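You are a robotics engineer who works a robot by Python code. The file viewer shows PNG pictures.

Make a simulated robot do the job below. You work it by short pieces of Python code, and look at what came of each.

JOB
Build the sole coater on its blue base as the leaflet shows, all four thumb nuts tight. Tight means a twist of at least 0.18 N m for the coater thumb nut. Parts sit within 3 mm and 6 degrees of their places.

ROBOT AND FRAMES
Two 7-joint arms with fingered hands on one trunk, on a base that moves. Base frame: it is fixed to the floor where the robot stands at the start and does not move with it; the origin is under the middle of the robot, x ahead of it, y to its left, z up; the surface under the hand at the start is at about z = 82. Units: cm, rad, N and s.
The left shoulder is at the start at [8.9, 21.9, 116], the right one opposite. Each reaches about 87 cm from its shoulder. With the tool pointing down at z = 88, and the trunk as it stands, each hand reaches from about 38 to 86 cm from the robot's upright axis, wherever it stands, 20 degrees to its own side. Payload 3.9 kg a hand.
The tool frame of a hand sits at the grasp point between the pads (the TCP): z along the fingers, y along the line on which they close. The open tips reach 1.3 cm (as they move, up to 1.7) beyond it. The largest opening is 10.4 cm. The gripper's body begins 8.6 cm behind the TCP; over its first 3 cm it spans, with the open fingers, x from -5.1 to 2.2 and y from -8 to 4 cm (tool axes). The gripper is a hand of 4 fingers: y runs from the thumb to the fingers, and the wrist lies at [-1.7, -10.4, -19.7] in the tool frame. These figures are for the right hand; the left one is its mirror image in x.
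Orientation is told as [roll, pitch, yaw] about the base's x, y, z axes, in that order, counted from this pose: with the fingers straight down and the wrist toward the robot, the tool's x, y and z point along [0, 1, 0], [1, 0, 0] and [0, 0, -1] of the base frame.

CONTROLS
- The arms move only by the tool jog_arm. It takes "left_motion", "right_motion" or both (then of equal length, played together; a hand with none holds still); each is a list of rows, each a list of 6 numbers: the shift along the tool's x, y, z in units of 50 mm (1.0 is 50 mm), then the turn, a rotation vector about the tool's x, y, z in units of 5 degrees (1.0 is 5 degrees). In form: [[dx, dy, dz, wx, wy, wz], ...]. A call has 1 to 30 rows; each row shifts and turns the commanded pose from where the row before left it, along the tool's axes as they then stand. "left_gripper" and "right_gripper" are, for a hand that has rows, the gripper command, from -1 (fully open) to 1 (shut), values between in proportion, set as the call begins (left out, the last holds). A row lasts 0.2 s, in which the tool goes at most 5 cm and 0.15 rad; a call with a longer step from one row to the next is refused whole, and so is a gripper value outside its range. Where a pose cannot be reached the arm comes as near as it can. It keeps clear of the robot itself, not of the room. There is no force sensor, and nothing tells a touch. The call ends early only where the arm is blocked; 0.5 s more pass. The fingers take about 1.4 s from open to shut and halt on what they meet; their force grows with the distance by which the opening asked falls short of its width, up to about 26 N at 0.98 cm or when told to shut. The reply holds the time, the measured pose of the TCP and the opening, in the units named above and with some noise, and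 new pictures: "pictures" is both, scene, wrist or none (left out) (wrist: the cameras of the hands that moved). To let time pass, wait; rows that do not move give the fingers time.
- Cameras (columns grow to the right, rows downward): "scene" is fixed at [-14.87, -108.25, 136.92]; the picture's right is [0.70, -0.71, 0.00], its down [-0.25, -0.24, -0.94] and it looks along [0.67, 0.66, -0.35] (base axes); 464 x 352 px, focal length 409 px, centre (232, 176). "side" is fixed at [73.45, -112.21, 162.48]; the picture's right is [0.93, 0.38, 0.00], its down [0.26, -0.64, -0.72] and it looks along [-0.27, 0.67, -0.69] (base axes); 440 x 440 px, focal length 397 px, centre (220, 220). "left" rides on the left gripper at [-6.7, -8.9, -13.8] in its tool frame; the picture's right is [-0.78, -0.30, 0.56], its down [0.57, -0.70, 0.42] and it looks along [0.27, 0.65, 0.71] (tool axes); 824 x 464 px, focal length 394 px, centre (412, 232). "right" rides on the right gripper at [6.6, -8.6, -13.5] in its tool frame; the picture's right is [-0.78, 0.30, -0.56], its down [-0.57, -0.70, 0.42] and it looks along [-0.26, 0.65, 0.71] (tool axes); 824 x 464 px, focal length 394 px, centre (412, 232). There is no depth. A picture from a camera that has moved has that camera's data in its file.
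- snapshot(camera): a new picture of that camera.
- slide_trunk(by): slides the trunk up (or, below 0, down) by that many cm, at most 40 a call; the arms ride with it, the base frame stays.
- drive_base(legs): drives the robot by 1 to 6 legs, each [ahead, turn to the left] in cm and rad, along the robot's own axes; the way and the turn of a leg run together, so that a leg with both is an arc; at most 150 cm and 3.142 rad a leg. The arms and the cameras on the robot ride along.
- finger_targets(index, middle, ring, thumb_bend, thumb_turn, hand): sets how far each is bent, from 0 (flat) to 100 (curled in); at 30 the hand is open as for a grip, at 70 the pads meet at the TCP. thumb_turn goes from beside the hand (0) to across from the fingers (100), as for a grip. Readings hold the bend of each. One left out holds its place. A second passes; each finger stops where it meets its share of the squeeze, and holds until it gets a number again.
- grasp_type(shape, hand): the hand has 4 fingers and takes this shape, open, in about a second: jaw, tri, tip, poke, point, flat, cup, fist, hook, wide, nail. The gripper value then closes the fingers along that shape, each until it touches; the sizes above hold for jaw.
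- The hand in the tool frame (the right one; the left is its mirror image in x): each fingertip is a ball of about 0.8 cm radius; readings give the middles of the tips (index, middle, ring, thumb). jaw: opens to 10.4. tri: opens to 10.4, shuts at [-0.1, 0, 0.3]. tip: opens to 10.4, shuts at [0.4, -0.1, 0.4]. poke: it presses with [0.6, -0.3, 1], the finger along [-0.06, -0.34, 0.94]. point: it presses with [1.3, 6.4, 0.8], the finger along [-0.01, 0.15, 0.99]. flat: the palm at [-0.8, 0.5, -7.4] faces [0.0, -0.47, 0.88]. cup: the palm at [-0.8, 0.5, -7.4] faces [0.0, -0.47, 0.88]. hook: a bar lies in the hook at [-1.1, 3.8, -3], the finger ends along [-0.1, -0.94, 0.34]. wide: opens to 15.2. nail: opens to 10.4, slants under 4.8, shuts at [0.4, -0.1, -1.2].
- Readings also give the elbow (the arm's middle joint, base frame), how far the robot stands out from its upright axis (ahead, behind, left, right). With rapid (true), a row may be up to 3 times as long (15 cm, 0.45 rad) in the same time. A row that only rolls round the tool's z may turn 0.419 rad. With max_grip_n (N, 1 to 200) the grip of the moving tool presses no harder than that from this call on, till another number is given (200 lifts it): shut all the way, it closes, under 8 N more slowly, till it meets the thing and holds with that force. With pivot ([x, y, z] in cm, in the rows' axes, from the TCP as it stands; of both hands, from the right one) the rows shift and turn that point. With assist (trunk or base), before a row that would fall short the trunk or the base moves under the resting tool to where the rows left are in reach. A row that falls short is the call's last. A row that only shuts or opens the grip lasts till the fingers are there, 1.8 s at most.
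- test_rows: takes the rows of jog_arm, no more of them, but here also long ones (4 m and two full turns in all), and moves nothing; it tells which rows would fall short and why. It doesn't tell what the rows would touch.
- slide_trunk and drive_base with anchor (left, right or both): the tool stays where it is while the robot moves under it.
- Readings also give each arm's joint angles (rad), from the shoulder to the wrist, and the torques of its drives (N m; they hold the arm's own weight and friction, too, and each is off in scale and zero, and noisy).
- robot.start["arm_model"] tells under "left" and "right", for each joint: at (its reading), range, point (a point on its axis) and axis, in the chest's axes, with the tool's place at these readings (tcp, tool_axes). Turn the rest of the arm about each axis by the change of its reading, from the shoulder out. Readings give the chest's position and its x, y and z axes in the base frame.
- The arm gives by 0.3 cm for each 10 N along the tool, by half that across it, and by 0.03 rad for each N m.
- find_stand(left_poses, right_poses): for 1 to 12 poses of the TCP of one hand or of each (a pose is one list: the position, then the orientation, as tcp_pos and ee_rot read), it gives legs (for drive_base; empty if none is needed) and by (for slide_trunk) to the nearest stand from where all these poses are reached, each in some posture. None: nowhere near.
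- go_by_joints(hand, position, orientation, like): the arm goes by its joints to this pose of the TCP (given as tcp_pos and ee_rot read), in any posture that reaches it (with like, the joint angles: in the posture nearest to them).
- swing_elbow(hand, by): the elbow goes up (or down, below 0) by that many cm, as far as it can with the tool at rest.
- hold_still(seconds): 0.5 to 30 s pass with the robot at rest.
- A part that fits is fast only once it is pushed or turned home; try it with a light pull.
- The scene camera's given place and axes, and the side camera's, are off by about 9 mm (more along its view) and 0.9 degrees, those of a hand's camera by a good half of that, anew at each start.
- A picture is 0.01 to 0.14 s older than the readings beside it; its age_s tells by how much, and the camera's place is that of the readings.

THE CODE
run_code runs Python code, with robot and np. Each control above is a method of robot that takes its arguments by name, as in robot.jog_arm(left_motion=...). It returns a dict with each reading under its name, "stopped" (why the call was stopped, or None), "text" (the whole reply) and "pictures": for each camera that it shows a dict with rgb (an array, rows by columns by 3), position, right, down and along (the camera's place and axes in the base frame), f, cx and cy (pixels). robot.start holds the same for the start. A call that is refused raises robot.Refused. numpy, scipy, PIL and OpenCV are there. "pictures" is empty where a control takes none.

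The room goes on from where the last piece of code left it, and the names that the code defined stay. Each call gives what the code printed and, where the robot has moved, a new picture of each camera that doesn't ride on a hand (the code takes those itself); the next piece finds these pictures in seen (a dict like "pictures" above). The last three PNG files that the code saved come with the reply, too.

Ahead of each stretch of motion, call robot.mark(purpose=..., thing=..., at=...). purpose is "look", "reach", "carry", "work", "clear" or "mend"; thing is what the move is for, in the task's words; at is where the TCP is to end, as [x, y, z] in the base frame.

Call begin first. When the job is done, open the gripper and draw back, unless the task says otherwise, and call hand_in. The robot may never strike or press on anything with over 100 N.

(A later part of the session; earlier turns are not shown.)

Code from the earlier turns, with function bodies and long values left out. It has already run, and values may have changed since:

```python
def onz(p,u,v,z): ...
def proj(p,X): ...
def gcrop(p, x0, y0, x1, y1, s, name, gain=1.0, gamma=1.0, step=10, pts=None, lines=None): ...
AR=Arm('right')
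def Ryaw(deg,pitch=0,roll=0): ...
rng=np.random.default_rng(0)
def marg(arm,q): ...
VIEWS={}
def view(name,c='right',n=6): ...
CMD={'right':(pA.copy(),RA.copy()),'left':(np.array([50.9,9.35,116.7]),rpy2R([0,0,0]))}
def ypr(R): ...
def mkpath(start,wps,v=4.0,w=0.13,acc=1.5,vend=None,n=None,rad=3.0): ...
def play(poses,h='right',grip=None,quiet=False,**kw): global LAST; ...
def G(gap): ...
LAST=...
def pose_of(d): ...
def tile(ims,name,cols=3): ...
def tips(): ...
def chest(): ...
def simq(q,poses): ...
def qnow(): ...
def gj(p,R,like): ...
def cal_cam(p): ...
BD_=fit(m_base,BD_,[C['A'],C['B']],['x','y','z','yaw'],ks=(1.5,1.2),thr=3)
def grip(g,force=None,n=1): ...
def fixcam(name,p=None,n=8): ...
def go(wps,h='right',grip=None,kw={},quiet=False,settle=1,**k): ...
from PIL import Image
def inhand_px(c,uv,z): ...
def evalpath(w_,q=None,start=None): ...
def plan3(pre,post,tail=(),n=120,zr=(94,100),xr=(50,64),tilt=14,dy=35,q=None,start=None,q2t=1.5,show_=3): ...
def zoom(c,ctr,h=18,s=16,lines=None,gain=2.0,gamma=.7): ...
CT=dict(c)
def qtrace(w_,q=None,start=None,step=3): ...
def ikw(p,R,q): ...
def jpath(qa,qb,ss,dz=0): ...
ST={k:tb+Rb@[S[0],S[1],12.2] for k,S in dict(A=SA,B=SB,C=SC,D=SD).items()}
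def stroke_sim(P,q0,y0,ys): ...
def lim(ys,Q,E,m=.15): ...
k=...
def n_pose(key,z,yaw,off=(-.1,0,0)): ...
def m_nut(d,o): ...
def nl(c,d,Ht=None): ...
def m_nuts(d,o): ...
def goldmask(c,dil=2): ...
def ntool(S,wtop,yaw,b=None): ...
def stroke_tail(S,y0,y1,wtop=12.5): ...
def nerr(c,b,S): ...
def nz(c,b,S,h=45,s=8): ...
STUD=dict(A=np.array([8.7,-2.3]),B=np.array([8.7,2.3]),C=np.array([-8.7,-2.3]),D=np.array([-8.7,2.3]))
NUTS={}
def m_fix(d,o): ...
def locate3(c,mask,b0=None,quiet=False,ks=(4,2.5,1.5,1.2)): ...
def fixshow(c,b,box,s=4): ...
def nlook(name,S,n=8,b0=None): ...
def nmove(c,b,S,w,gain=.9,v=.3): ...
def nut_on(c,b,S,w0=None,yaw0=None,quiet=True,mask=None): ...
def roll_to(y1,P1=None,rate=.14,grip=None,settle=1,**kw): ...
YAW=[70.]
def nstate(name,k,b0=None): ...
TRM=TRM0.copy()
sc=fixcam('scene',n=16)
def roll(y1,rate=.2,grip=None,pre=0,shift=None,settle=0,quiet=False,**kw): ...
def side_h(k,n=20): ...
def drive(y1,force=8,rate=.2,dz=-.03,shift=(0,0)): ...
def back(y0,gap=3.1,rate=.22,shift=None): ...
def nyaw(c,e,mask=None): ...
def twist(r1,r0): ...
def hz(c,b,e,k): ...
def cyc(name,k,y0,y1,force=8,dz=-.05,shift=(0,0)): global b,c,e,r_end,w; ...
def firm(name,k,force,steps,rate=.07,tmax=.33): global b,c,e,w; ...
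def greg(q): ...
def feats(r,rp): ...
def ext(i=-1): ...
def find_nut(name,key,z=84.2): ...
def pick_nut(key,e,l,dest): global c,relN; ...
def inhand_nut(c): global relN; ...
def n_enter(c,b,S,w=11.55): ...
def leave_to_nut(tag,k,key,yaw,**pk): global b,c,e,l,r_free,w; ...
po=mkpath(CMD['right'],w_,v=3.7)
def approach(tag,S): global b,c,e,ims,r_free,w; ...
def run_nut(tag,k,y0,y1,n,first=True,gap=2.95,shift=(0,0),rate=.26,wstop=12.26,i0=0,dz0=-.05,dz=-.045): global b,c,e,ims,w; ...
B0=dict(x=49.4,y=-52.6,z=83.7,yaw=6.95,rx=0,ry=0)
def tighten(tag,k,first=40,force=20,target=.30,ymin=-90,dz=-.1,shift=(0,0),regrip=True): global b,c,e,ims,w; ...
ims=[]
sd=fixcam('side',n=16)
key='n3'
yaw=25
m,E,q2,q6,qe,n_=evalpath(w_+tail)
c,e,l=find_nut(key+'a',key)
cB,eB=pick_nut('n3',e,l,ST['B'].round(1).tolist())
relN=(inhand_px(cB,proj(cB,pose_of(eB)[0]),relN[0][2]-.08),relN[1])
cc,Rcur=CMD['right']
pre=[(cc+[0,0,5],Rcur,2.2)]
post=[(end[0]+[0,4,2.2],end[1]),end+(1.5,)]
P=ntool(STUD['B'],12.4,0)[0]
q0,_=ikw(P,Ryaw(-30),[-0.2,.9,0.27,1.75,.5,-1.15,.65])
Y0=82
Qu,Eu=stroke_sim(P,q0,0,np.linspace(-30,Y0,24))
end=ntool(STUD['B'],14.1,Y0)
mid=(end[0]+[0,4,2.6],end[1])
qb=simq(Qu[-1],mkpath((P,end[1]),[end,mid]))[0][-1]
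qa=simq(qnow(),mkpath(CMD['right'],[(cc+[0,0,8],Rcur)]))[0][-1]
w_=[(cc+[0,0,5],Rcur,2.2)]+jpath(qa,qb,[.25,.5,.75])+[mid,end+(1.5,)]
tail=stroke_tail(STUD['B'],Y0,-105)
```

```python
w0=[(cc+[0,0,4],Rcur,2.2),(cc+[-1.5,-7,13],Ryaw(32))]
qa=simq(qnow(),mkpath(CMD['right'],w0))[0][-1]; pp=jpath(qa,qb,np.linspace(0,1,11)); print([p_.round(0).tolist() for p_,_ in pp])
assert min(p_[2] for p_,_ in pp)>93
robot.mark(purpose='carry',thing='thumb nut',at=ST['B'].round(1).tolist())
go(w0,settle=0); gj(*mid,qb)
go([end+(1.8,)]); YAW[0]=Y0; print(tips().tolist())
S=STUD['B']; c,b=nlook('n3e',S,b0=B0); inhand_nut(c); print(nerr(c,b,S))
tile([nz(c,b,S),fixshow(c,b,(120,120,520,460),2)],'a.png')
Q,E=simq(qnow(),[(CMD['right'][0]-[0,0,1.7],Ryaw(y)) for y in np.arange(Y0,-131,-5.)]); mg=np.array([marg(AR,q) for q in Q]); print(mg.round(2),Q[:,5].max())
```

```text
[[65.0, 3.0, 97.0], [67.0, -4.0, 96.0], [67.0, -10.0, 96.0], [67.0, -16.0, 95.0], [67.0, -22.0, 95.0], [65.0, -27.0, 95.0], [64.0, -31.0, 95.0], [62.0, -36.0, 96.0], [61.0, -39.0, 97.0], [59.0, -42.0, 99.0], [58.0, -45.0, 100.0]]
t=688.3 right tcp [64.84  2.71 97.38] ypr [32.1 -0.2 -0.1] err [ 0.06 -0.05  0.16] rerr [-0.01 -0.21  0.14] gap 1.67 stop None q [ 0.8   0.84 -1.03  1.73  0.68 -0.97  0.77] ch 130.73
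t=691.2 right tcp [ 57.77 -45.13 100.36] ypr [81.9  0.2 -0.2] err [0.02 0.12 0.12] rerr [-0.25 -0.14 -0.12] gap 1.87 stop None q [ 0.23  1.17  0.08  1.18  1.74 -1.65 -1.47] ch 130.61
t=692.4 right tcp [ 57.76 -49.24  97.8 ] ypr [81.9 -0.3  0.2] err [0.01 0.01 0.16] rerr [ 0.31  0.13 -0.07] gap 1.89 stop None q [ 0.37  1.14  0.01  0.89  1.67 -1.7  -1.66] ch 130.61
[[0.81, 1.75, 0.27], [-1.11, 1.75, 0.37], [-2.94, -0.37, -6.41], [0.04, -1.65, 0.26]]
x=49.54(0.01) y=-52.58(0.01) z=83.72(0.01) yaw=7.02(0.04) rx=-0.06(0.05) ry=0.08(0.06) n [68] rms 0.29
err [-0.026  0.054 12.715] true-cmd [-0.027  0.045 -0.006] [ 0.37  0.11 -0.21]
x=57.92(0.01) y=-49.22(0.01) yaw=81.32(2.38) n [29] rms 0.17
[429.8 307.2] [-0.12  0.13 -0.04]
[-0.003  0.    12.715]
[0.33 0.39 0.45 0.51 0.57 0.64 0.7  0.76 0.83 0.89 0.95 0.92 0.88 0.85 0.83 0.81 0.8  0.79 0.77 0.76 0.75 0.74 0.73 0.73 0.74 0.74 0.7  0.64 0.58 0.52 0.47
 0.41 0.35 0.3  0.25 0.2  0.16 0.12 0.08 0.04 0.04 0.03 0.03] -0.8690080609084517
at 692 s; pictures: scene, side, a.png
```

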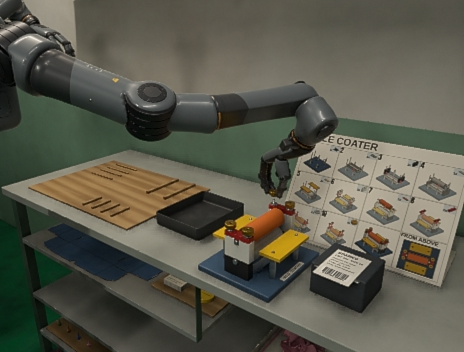

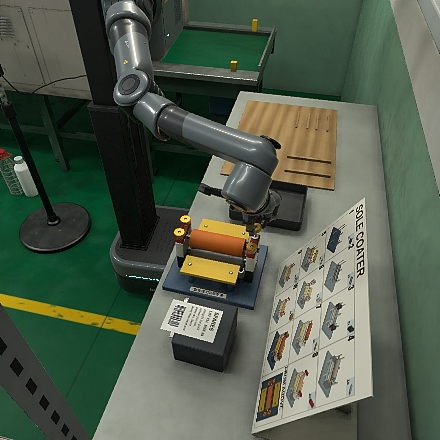

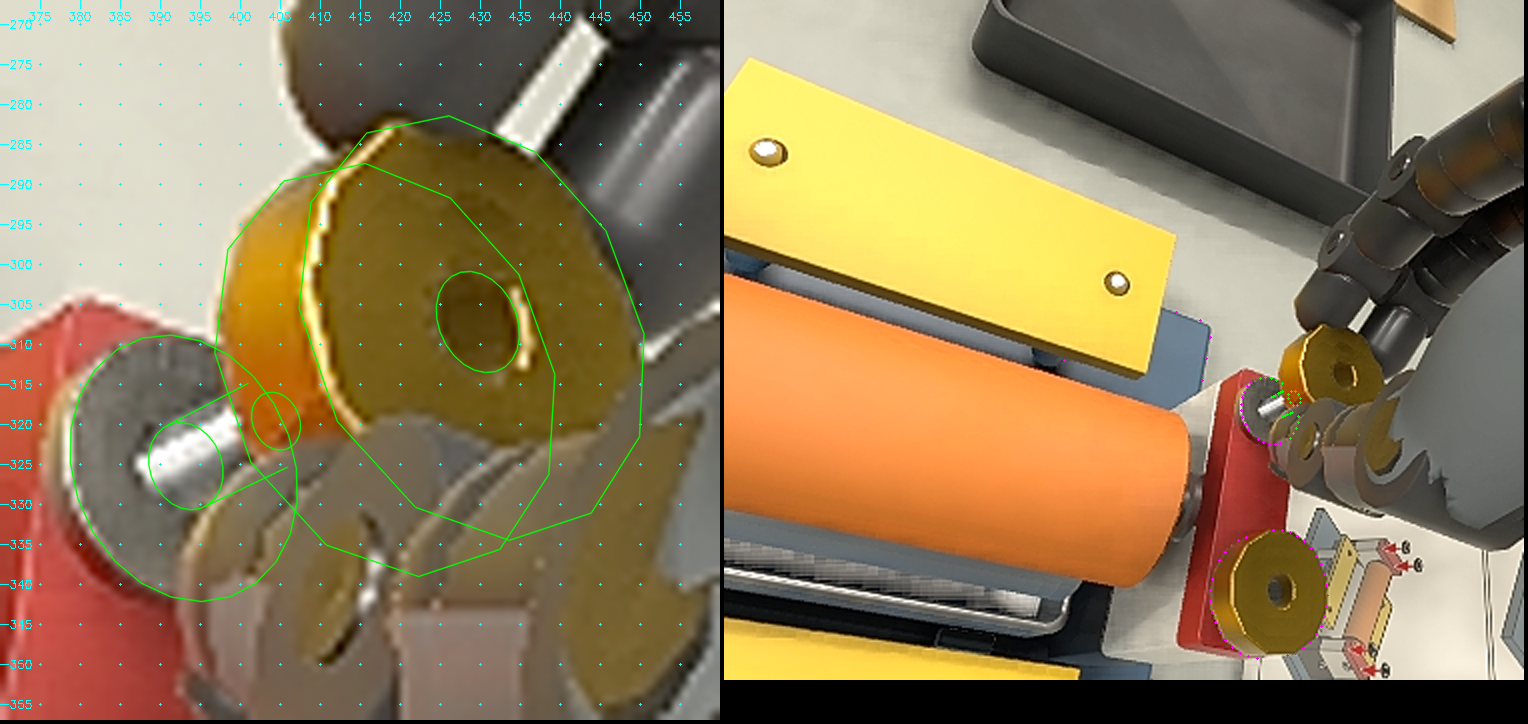

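```python
approach('n3',S+[-.02,0])
print(CMD['right'][0]); tile(ims,'b.png')
```

```text
x=49.42(0.01) y=-52.49(0.01) z=83.62(0.01) yaw=6.94(0.04) rx=-0.07(0.05) ry=0.09(0.06) n [60] rms 0.27
err [ 0.057 -0.044 12.194] true-cmd [0.028 0.011 0.018] [ 0.24  0.09 -0.17]
t=694.6 right tcp [ 57.66 -49.1   96.53] ypr [81.9 -0.2  0.2] err [-0.03  0.12  0.02] rerr [ 0.2   0.2  -0.07] gap 1.55 stop None q [ 0.38  1.12  0.    0.88  1.66 -1.68 -1.68] ch 130.61
694.6 82 1.55 [-0.04  0.14 -0.31  0.09] 0.05 [-0.04  0.05  0.08]
x=49.41(0.01) y=-52.50(0.01) z=83.67(0.01) yaw=6.88(0.04) rx=-0.06(0.05) ry=0.04(0.06) n [47] rms 0.26
err [ 0.041  0.08  11.484] true-cmd [ 0.042  0.104 -0.097] [ 0.31  0.15 -0.11]
nut top w 12.885 side 0.76 px yaw 14.8 in tool [-0.09  0.04 -0.06] [428.8 307.6]
[ 57.692 -49.223  96.506]
at 695 s; pictures: scene, side, a.png, b.png
```

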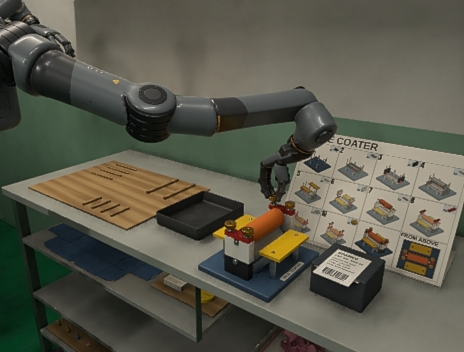

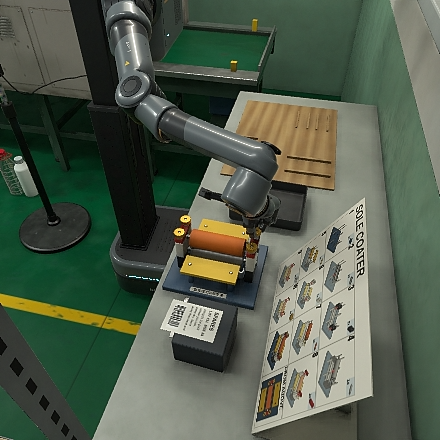

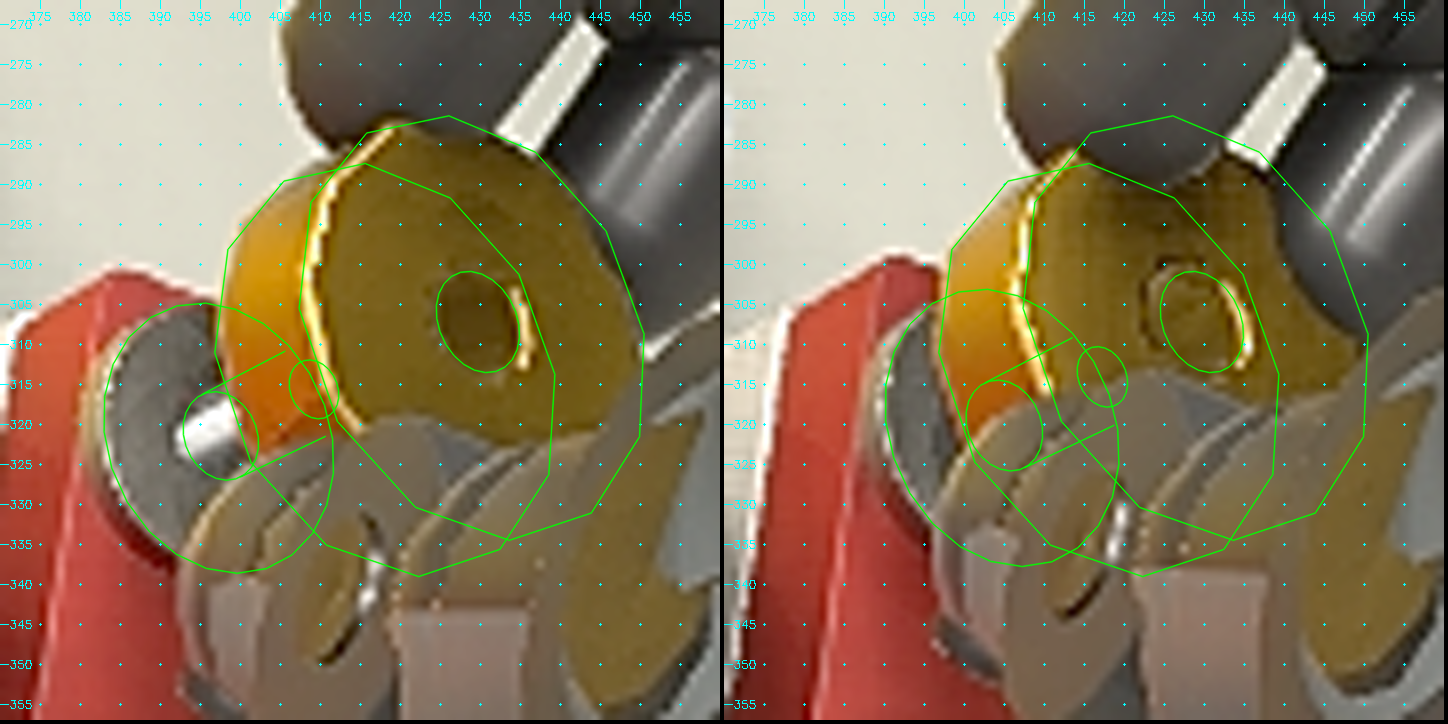

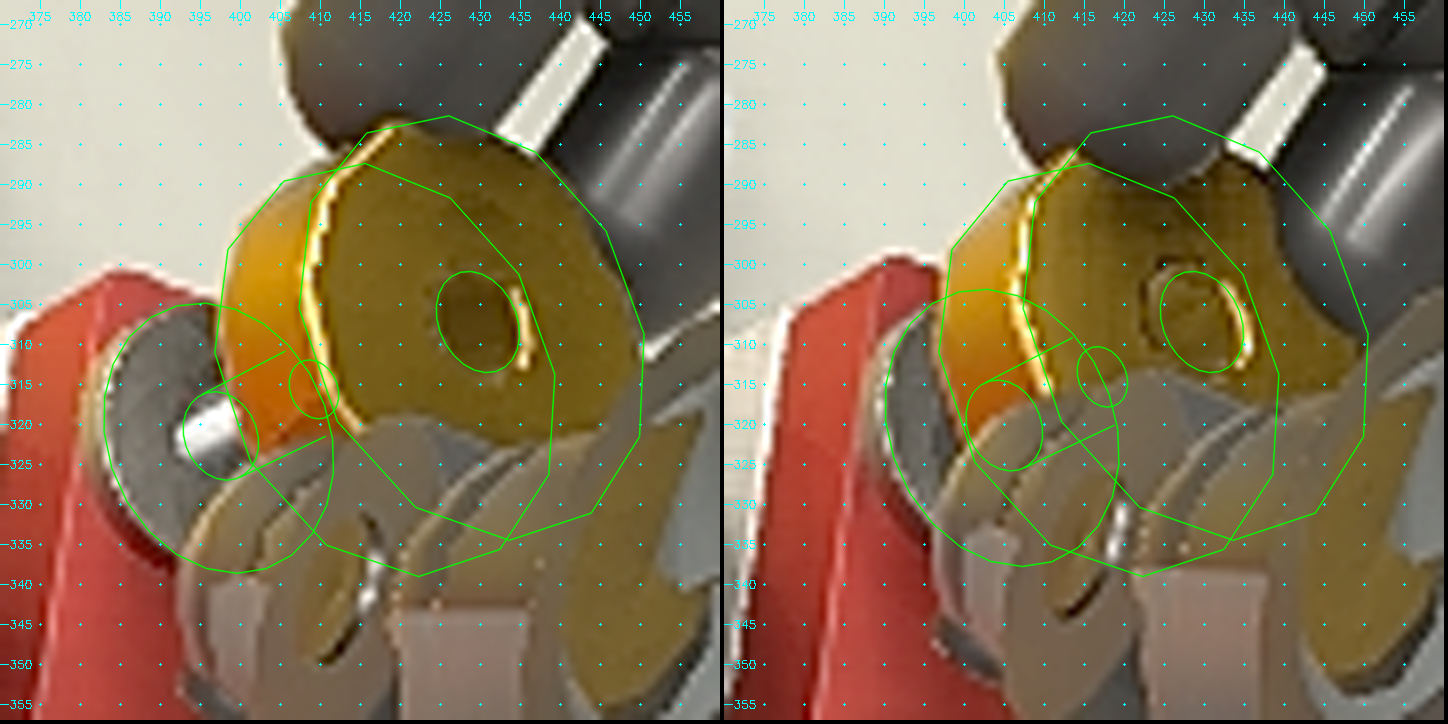

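```python
cc,Rcur=CMD['right']; go([(cc+[0.05,0,-.6],Rcur,.25)]); print(*ext())
c,b,e,w=nstate('n3h','B',b0=B0); print(nyaw(c,e))
tile([zoom(c,(420,308),36,8,gain=1.5),hz(c,b,e,'B')],'a.png')
```

```text
t=695.5 right tcp [ 57.7  -49.24  96.22] ypr [81.9 -0.2  0.2] err [-0.04 -0.02  0.31] rerr [ 0.19  0.15 -0.12] gap 1.32 stop None q [ 0.39  1.11 -0.    0.85  1.66 -1.68 -1.69] ch 130.6
695.5 82 1.32 [ 0.07  0.93 -5.32 -0.  ] 0.05 [-0.12  0.11 -0.03]
x=49.43(0.01) y=-52.52(0.01) z=83.69(0.01) yaw=6.95(0.05) rx=-0.17(0.06) ry=0.11(0.06) n [40] rms 0.26
true-cmd [0.002 0.067 0.185] [ 0.37 -0.   -0.21]
nut top w 12.530 side 0.79 px yaw 11.6 in tool [-0.1   0.08 -0.02] [428.6 307.1]
tips [[0.84, 1.35, 0.33], [-1.11, 1.29, 0.35], [0.03, -1.35, 0.26]] tq [10.22, 13.67, 5.78, 4.25, 0.14, 0.2, 0.04]
(np.float64(15.0), np.float64(0.027))
at 696 s; pictures: scene, side, a.png
```

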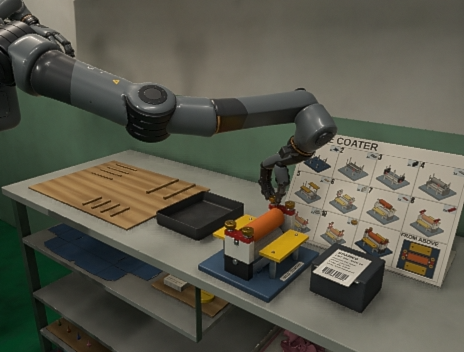

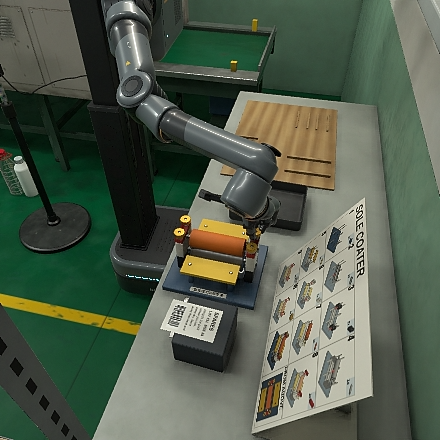

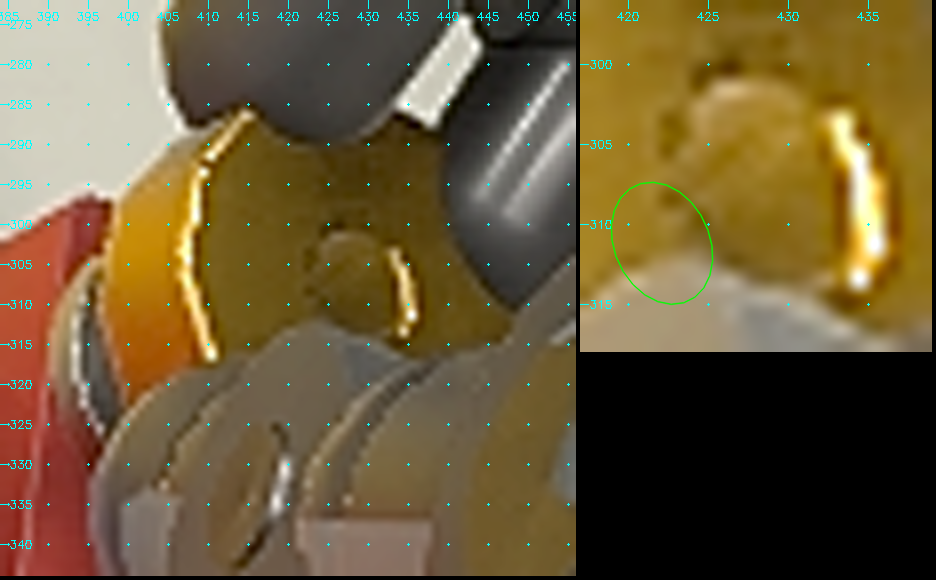

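```python
Q,E=simq(qnow(),[(CMD['right'][0]-[0,0,.25],Ryaw(y)) for y in np.arange(82,103,4.)]); print(np.array([marg(AR,q) for q in Q]).round(2),Q[:,3].round(2))
robot.mark(purpose='work',thing='thumb nut',at=CMD['right'][0].round(1).tolist())
ims=[]; run_nut('n3s','B',90,-100,2,shift=(.02,0.04),gap=2.95,dz0=0.0,dz=-.05)
tile(ims+[zoom(c,(420,312),44,4,gain=1.5)]+[zoom(cal_cam(VIEWS[f'n3s{j}e']),(424,308),36,5,gain=1.3) for j in range(2)],'a.png')
```

```text
[0.33 0.29 0.25 0.21 0.18 0.17] [0.83 0.76 0.68 0.58 0.41 0.43]
END 699.1 -100 1.44 [-2.65 -1.35 -1.98  0.1 ] 0.05 [ 0.05 -0.66 -0.01] [ 0.19  0.73  0.04  1.46  0.08 -1.86  1.77] [57.97, -49.07, 96.13]
BACK 703.8 90 2.99 [ 0.01 -0.29 -1.84 -0.07] 0.05 [-0.16  0.06 -0.07]
nut top w 12.475 side 0.44 px yaw 9.8 in tool [-0.01 -0.03 -0.06] [427.7 309. ]
   yaw (np.float64(21.5), np.float64(0.012))
END 708.3 -100 1.74 [-4.46  0.19 -0.92 -0.02] 0.05 [ 0.23 -0.96 -0.18] [ 0.18  0.8  -0.02  1.47  0.17 -1.87  1.84] [57.88, -49.22, 95.98]
BACK 713.1 90 2.85 [ 0.28 -0.5  -1.13  0.09] 0.05 [-0.2   0.18  0.06]
nut top w 12.415 side 0.10 px yaw 17.9 in tool [-0.08 -0.02 -0.18] [430.1 308.5]
   yaw (np.float64(19.2), np.float64(0.012))
t=713.1 right tcp [ 57.85 -49.13  95.85] ypr [90.1  0.1 -0.2] err [ 0.09  0.05 -0.01] rerr [-0.06 -0.23  0.07] gap 2.85 stop None q [ 0.5   1.12 -0.14  0.73  1.67 -1.74 -1.86] ch 130.64
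at 713 s; pictures: scene, side, a.png
```

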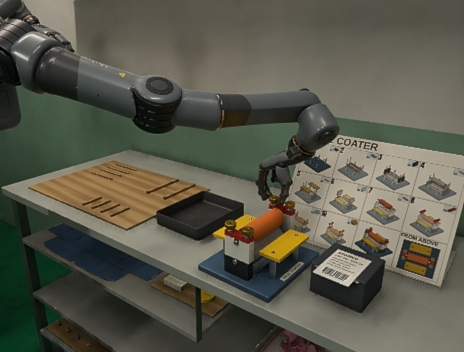

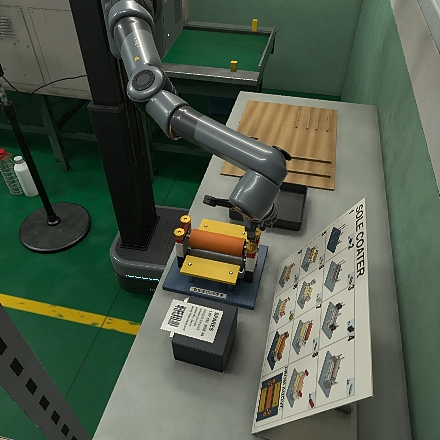

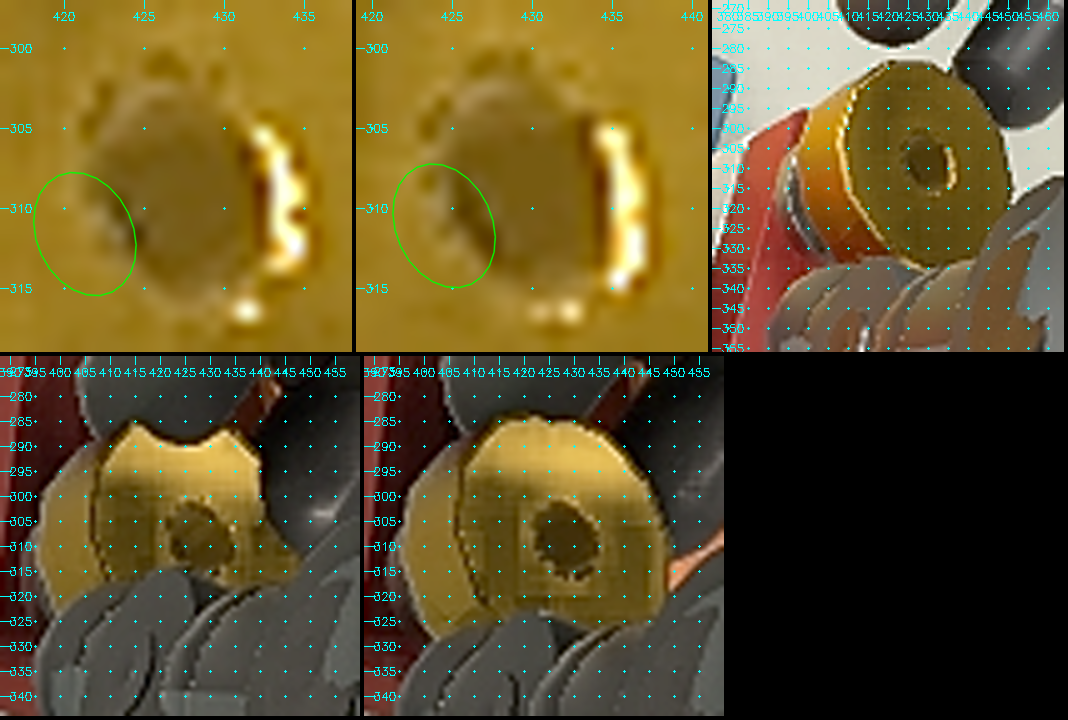

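```python
ims=[]; run_nut('n3s','B',90,-101,4,first=False,i0=2,gap=2.95,wstop=12.235,dz=-.05,shift=(.05,0))
tile(ims+[zoom(c,(420,312),44,4,gain=1.5)],'a.png')
```

```text
END 717.8 -101 1.67 [-5.52 -1.14 -1.95 -0.01] 0.05 [ 0.32 -1.22 -0.19] [ 0.17  0.86 -0.09  1.48  0.26 -1.86  1.91] [57.93, -49.22, 95.9]
BACK 723.2 90 2.99 [ 1.44 -1.3  -2.2  -0.05] 0.05 [-0.29  0.44 -0.12]
nut top w 12.400 side 0.55 px yaw 7.8 in tool [ 0.04  0.03 -0.25] [429.2 305.2]
   yaw (np.float64(14.9), np.float64(0.028))
END 727.6 -101 1.64 [-3.84 -0.82 -2.7   0.07] 0.05 [ 0.37 -0.85 -0.08] [ 0.16  0.95 -0.16  1.5   0.37 -1.84  1.98] [58.1, -49.21, 95.95]
BACK 732.3 90 3.02 [ 0.2  -1.22 -1.65  0.05] 0.05 [-0.38  0.19  0.01]
nut top w 12.320 side 0.29 px yaw 6.8 in tool [ 0.    0.02 -0.2 ] [429.5 306.9]
   yaw (np.float64(15.2), np.float64(0.01))
END 737.0 -101 1.89 [-5.45 -2.43 -2.08  0.  ] 0.06 [ 0.24 -1.25 -0.15] [ 0.17  1.   -0.22  1.51  0.44 -1.83  2.03] [58.14, -49.16, 95.79]
BACK 741.7 90 2.8 [ 0.14 -1.35 -1.68  0.08] 0.05 [-0.38  0.23  0.04]
nut top w 12.265 side 0.47 px yaw 13.5 in tool [ 0.08 -0.02 -0.21] [428.1 306.8]
   yaw (np.float64(11.1), np.float64(0.012))
END 746.5 -101 1.96 [-5.06 -3.12 -2.91  0.02] 0.05 [ 0.33 -1.19 -0.12] [ 0.17  1.07 -0.27  1.52  0.52 -1.8   2.07] [58.31, -49.14, 95.72]
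BACK 751.2 90 2.88 [ 0.29 -1.28 -1.59  0.05] 0.05 [-0.38  0.21  0.01]
nut top w 12.235 side 0.41 px yaw 22.7 in tool [ 0.   -0.05 -0.29] [430.2 307.7]
   yaw (np.float64(22.9), np.float64(0.02))
t=751.2 right tcp [ 57.86 -49.13  95.65] ypr [90.  -0.3 -0.1] err [ 0.05  0.05 -0.01] rerr [ 0.29 -0.06  0.01] gap 2.88 stop None q [ 0.54  1.15 -0.25  0.7   1.76 -1.71 -1.87] ch 130.62
at 751 s; pictures: scene, side, a.png
```

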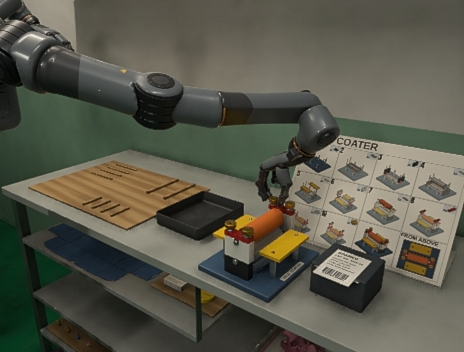

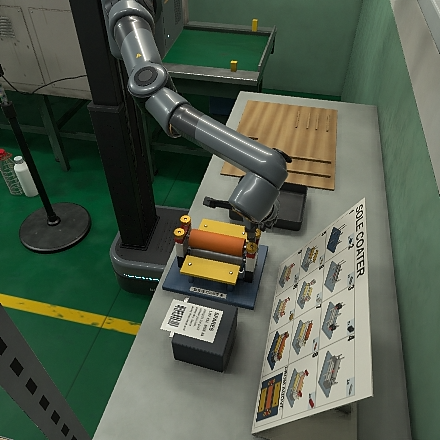

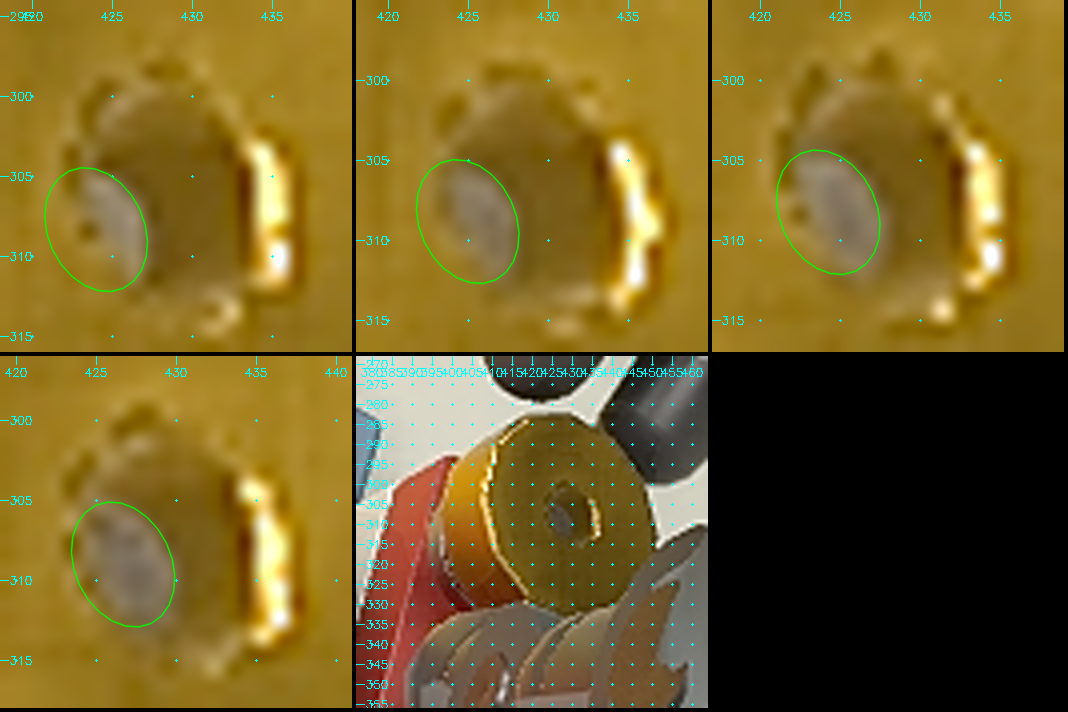

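```python
def tighten(tag,k,first=40,force=20,ymin=-90,dz=-.1,shift=(0,0),regrip=True):
    global c,b,e,w,ims
    last=0; tw=[]
    for i in range(12):
        step=first if i==0 else (28 if last<.13 else (18 if last<.22 else 12))
        if YAW[0]-step<ymin: print('end of the stroke'); return False
        if i==0 and regrip: roll(YAW[0]-step,rate=.16,grip=1,pre=4,shift=[shift[0],shift[1],dz],max_grip_n=force,quiet=True)
        else: roll(YAW[0]-step,rate=.14,quiet=True)
        x=ext(); last=x[3][3]; tw.append(last); print(*x,tips()[[0,1,3]].tolist())
        p=view(f'{tag}{i}',n=6); c=cal_cam(p); b=locate3(c,TRM,quiet=True); e,w=nut_on(c,b,STUD[k]); print('   yaw',nyaw(c,e)); ims.append(zoom(c,(426,308),32,5,gain=1.3))
        if len(tw)>1 and np.mean(tw[-2:])>=.28 or last>.4 or np.linalg.norm(x[3][:2])>8: return True
ims=[]; print(tighten('n3t','B',first=55,dz=0,shift=(.03,0),ymin=-100)); tile(ims,'a.png',cols=4)
```

```text
754.9 35 1.68 [ 4.69 -2.66  0.65  0.25] 0.05 [-0.51  1.26  0.07] [[0.84, 1.56, 0.42], [-1.07, 1.59, 0.24], [-0.36, -1.54, 0.15]]
nut top w 12.135 side 2.52 px yaw 21.0 in tool [-0.24  0.09 -0.31] [433.8 305.2]
   yaw (np.float64(15.2), np.float64(0.019))
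755.9 24 1.72 [ 5.11 -2.49 -0.22  0.4 ] 0.06 [-0.44  1.18  0.22] [[0.85, 1.51, 0.31], [-1.07, 1.59, 0.24], [-0.15, -1.57, 0.14]]
nut top w 11.885 side 1.54 px yaw 16.6 in tool [-0.21  0.1   0.05] [429.4 307.8]
   yaw (np.float64(14.9), np.float64(0.068))
True
at 756 s; pictures: scene, side, a.png
```

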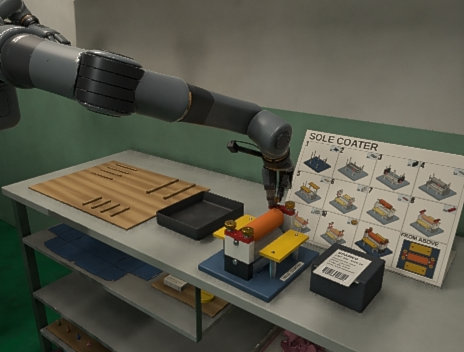

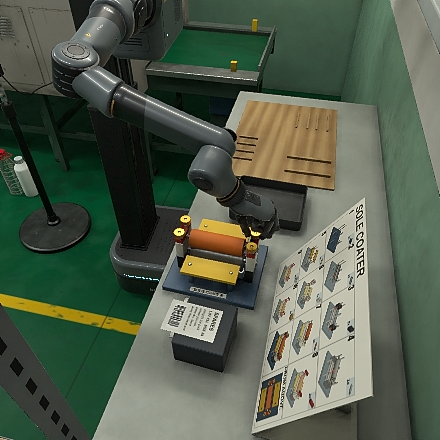

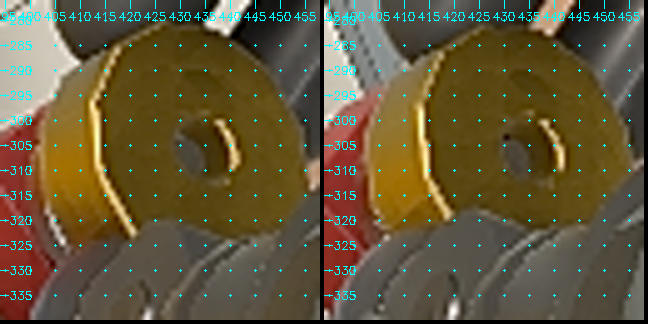

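```python
roll(YAW[0]-9,rate=.1); x=ext(); print(*x,tips()[[0,1,3]].tolist())
p=view('n3t2',n=6); c=cal_cam(p); ims.append(zoom(c,(426,308),32,5,gain=1.3))
if x[3][3]>.27:
    robot.mark(purpose='clear',thing='thumb nut',at=(CMD['right'][0]+[0,0,4]).round(1).tolist())
    grip(G(3.3),n=2); print(*ext())
    c,b,e,w=nstate('n3r','B'); print(nyaw(c,e)); ims+=[zoom(c,(426,308),32,5,gain=1.3),hz(c,b,e,'B')]
tile(ims,'a.png',cols=3)
```

```text
t=757.1 right tcp [ 57.72 -49.16  95.3 ] ypr [14.1 -0.2  0.1] err [-0.12  0.02 -0.36] rerr [ 0.15 -0.14  0.09] gap 1.67 stop None q [-0.37  1.56 -0.09  1.61  1.69 -0.49 -0.19] ch 131.2
757.1 14 1.67 [ 2.74 -1.14  2.88  0.11] 0.06 [-0.29  0.89  0.09] [[0.8, 1.74, 0.29], [-1.09, 1.49, 0.28], [0.35, -1.62, 0.29]]
at 757 s; pictures: scene, side, a.png
```

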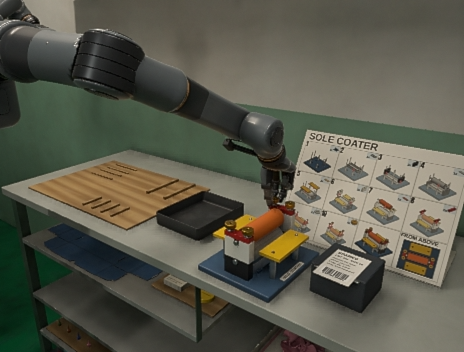

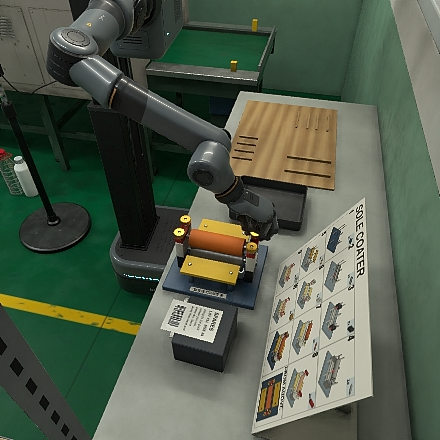

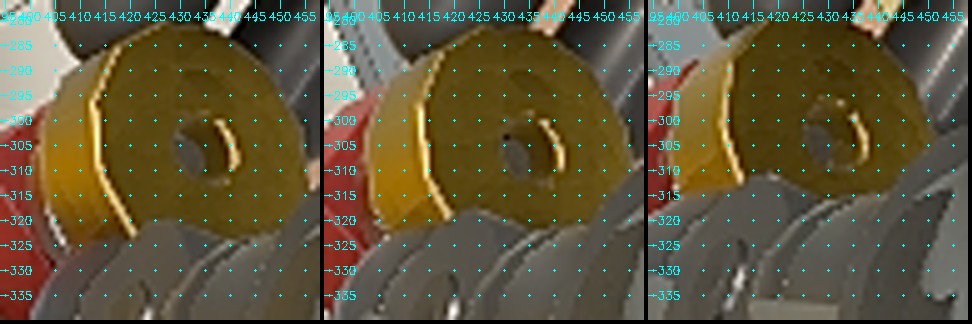

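```python
cc,Rcur=CMD['right']
robot.mark(purpose='work',thing='thumb nut',at=(cc+[0,0,.2]).round(1).tolist())
play([(cc,Rcur),(cc+[0,0,.1],Rcur),(cc+[0,0,.2],Rcur)],grip=G(3.0)); print(*ext())
c,b,e,w=nstate('n3r','B'); print(nyaw(c,e))
def vyaw(c,uv,z):
    X=np.array([onz(c,*v,z) for v in uv]); return (np.degrees(np.arctan2(*(X[1:]-X[0])[:,[1,0]].T))%30).round(1)
ims=[zoom(cal_cam(VIEWS[n_]),(428,306),30,11,gain=1.6) for n_ in('n3s5','n3t0','n3t1','n3t2','n3r')]+[hz(c,b,e,'B')]
tile(ims,'a.png',cols=3)
```

```text
t=758.9 right tcp [ 57.83 -49.25  95.84] ypr [14.1 -0.2 -0.1] err [-0.01 -0.07 -0.02] rerr [-0.01 -0.18  0.09] gap 3.13 stop None q [-0.38  1.57 -0.08  1.62  1.7  -0.49 -0.19] ch 131.2
758.9 14 3.13 [-0.53 -0.23 -0.05  0.03] 0.06 [ 0.15 -0.09 -0.01]
x=49.43(0.02) y=-52.45(0.01) z=83.56(0.04) yaw=6.85(0.06) rx=0.02(0.10) ry=0.02(0.12) n [23] rms 0.07
true-cmd [ 0.003 -0.018 -0.073] [-0.09 -0.19  0.19]
nut top w 12.310 side 0.74 px yaw 13.9 in tool [ 0.11  0.03 -0.11] [426.2 305.2]
tips [[0.94, 2.17, 0.47], [-1.15, 2.3, 0.3], [-0.01, -2.46, 0.28]] tq [6.93, 13.52, 9.95, -0.76, -0.36, 0.8, 0.06]
(np.float64(12.8), np.float64(0.015))
at 759 s; pictures: scene, side, a.png
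```

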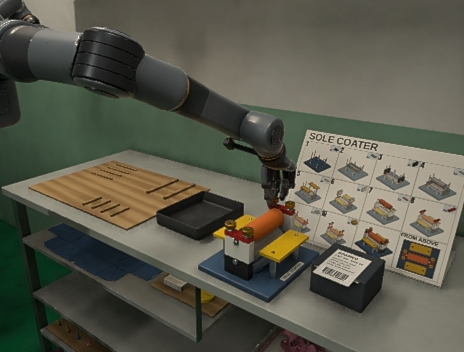

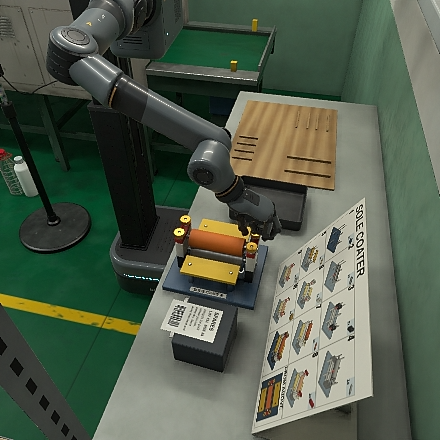

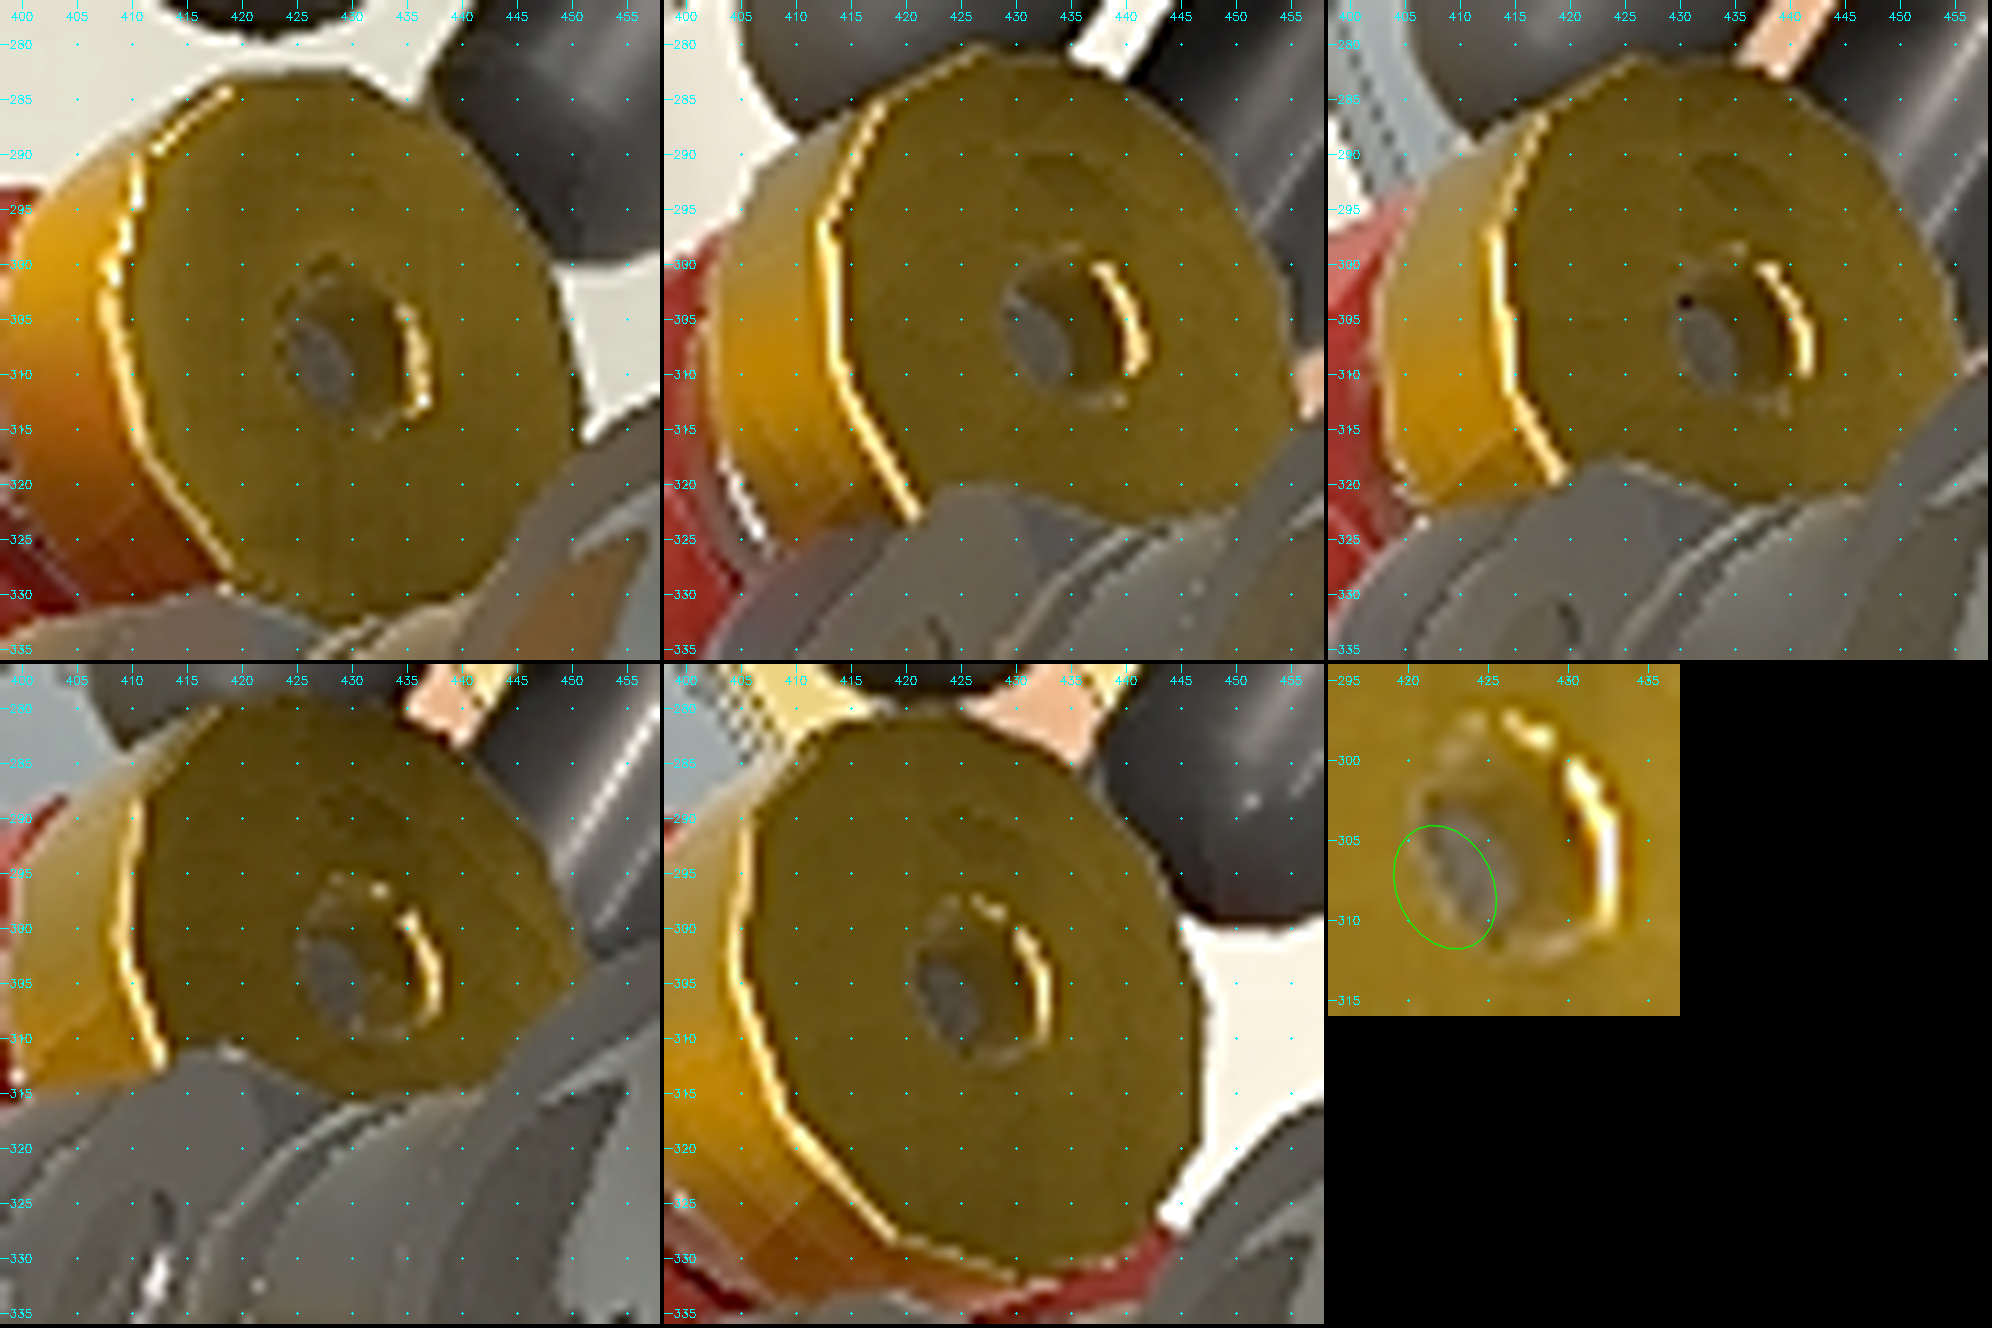

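```python
NUTS['B']=12.18
cc,Rcur=CMD['right']; up=[(cc+[0,0,3.5],Rcur,2)]
for fin in [(np.array([41,-46,108.]),Ryaw(-45)),(np.array([44,-46,108.]),Ryaw(-45)),(np.array([45,-50,108.]),Ryaw(-55))]:
    w_=up+[(np.array([54,-48.5,104.]),Ryaw(0)),fin]; r=evalpath(w_); print(r)
    if r[0]>.1 and r[1]<.005: break
assert r[0]>.1
robot.mark(purpose='clear',thing='thumb nut',at=fin[0].tolist())
po=mkpath(CMD['right'],w_,v=3.5); k=next(i for i,p_ in enumerate(po) if p_[0][2]>cc[2]+2.8)+1
play(po[:k],quiet=True); play(po[k:]+[po[-1]],grip=-1,max_grip_n=200)
p=view('final',n=12); c=cal_cam(p); Image.fromarray(p['rgb']).save('b.png')
sd=fixcam('side',n=16); sc=fixcam('scene',n=16)
tile([gcrop(sd,150,195,280,315,6,None,1.2,.9,0),gcrop(sc,190,190,320,310,6,None,1.5,.8,0)],'a.png')
```

```text
(np.float64(0.030000000000000027), np.float64(0.00012330881966173682), np.float64(1.7164667373407032), np.float64(-0.4345149500720637), array([-1.122,  1.044,  0.743,  2.473,  0.638, -1.27 ,  1.334]), 12)
(np.float64(0.030000000000000027), np.float64(0.00012330881966173682), np.float64(1.7164667373407032), np.float64(-0.4345149500720637), array([-1.122,  1.194,  0.745,  2.395,  0.686, -1.238,  1.417]), 12)
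(np.float64(0.030000000000000027), np.float64(0.00016354628357756752), np.float64(1.7157036286141139), np.float64(-0.4310271483040012), array([-1.121,  1.271,  0.759,  2.276,  0.733, -1.273,  1.537]), 13)
Traceback (most recent call last):
  File "code319", line 6, in <module>
    assert r[0]>.1
           ^^^^^^^
AssertionError
at 759 s; pictures: none, as the robot has not moved
```

```python
tb,Rb=pose_of(BD_); KP=tb+np.array([[u,v,12.2] for u in(-8.7,8.7) for v in(-2.3,2.3)]+[[u,v,6.5] for u in(-6,6) for v in(-9,9)])@Rb.T
def vis(p_,R_):
    uv=proj(CT,(KP-p_)@R_); z=((KP-p_)@R_-CT['position'])@CT['along']; return ((z>0)&(uv[:,0]>15)&(uv[:,0]<395)&(uv[:,1]>15)&(uv[:,1]<450))
out=[]
for i in range(3000):
    p_=rng.uniform([38,-52,105],[56,-28,112]); y=rng.uniform(-110,30); v=vis(p_,Ryaw(y))
    if v[:4].all(): out.append((v.sum()-.02*np.linalg.norm(p_-cc)-.005*abs(y-14),p_,y))
out.sort(key=lambda o:-o[0]); print(len(out))
for s_,p_,y in out[:60]:
    w_=up+[(p_,Ryaw(y))]; r=evalpath(w_)
    if r[0]>.12 and r[1]<.005 and r[3]<-.35: print(round(s_,2),p_.round(1),round(y),np.round(r[:4],2),r[4].round(2),vis(p_,Ryaw(y)).sum()); fin=(p_.round(1),Ryaw(round(y))); break
else: print('none'); fin=None
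```

```text
236
none
at 759 s; pictures: none, as the robot has not moved
```

```python
for s_,p_,y in out[:8]: print(round(s_,2),p_.round(1),round(y),np.round(evalpath(up+[(p_,Ryaw(y))])[:4],2))
print(evalpath([(cc+[0,0,8],Rcur)]))
qa=simq(qnow(),mkpath(CMD['right'],[(cc+[0,0,7],Rcur)]))[0][-1]
fin=(np.array([42,-49,108.]),Ryaw(-42)); print(vis(*fin))
qb,er=ikw(*fin,[-.6,.8,.6,2.35,.55,-1.45,.9]); print(qa.round(2),qb.round(2),marg(AR,qb),er)
for p_,R_ in jpath(qa,qb,np.linspace(0,1,9)): print(p_.round(1),ypr(R_).round())
```

```text
7.47 [ 44.8 -51.4 111.4] -10 [ 0.03  0.    1.69 -0.46]
7.38 [ 43.2 -51.3 110.5] -26 [ 0.03  0.    1.71 -0.43]
7.34 [ 44.5 -50.8 110.1] -40 [ 0.03  0.    1.72 -0.42]
7.33 [ 42.8 -50.2 111.5] -34 [ 0.03  0.    1.71 -0.43]
7.3 [ 40.3 -51.6 112. ] -30 [ 0.03  0.    1.7  -0.44]
7.29 [ 43.7 -51.7 107.4] -54 [ 0.03  0.    1.72 -0.38]
7.28 [ 38.  -51.2 107.1] -38 [ 0.03  0.    1.71 -0.41]
7.28 [ 44.2 -51.3 110.8] -48 [ 0.03  0.    1.72 -0.41]
(np.float64(0.3956718669169267), np.float64(0.0001949889042914869), np.float64(1.6892653061167417), np.float64(-0.49883068855461143), array([-0.756,  1.674,  0.395,  1.677,  1.815, -0.59 , -0.184]), 4)
[False  True  True  True False  True  True  True]
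[-0.71  1.68  0.33  1.67  1.82 -0.57 -0.19] [-0.69  0.74  0.68  2.38  0.56 -1.5   0.89] 0.1328887053129746 3.537977661956835e-05
[ 57.8 -49.2 102.9] [14. -0. -0.]
[ 55.4 -47.3 101.6] [12.  4.  3.]
[ 53.2 -46.  101.1] [9. 6. 4.]
[ 51.4 -45.2 101.2] [5. 8. 4.]
[ 49.9 -45.  101.8] [-1.  9.  3.]
[ 48.3 -45.4 102.9] [-9.  9.  2.]
[ 46.7 -46.2 104.4] [-18.   7.   0.]
[ 44.6 -47.4 106.3] [-29.   4.  -1.]
[ 42.1 -48.9 108.4] [-42.  -0.   0.]
at 759 s; pictures: none, as the robot has not moved
```

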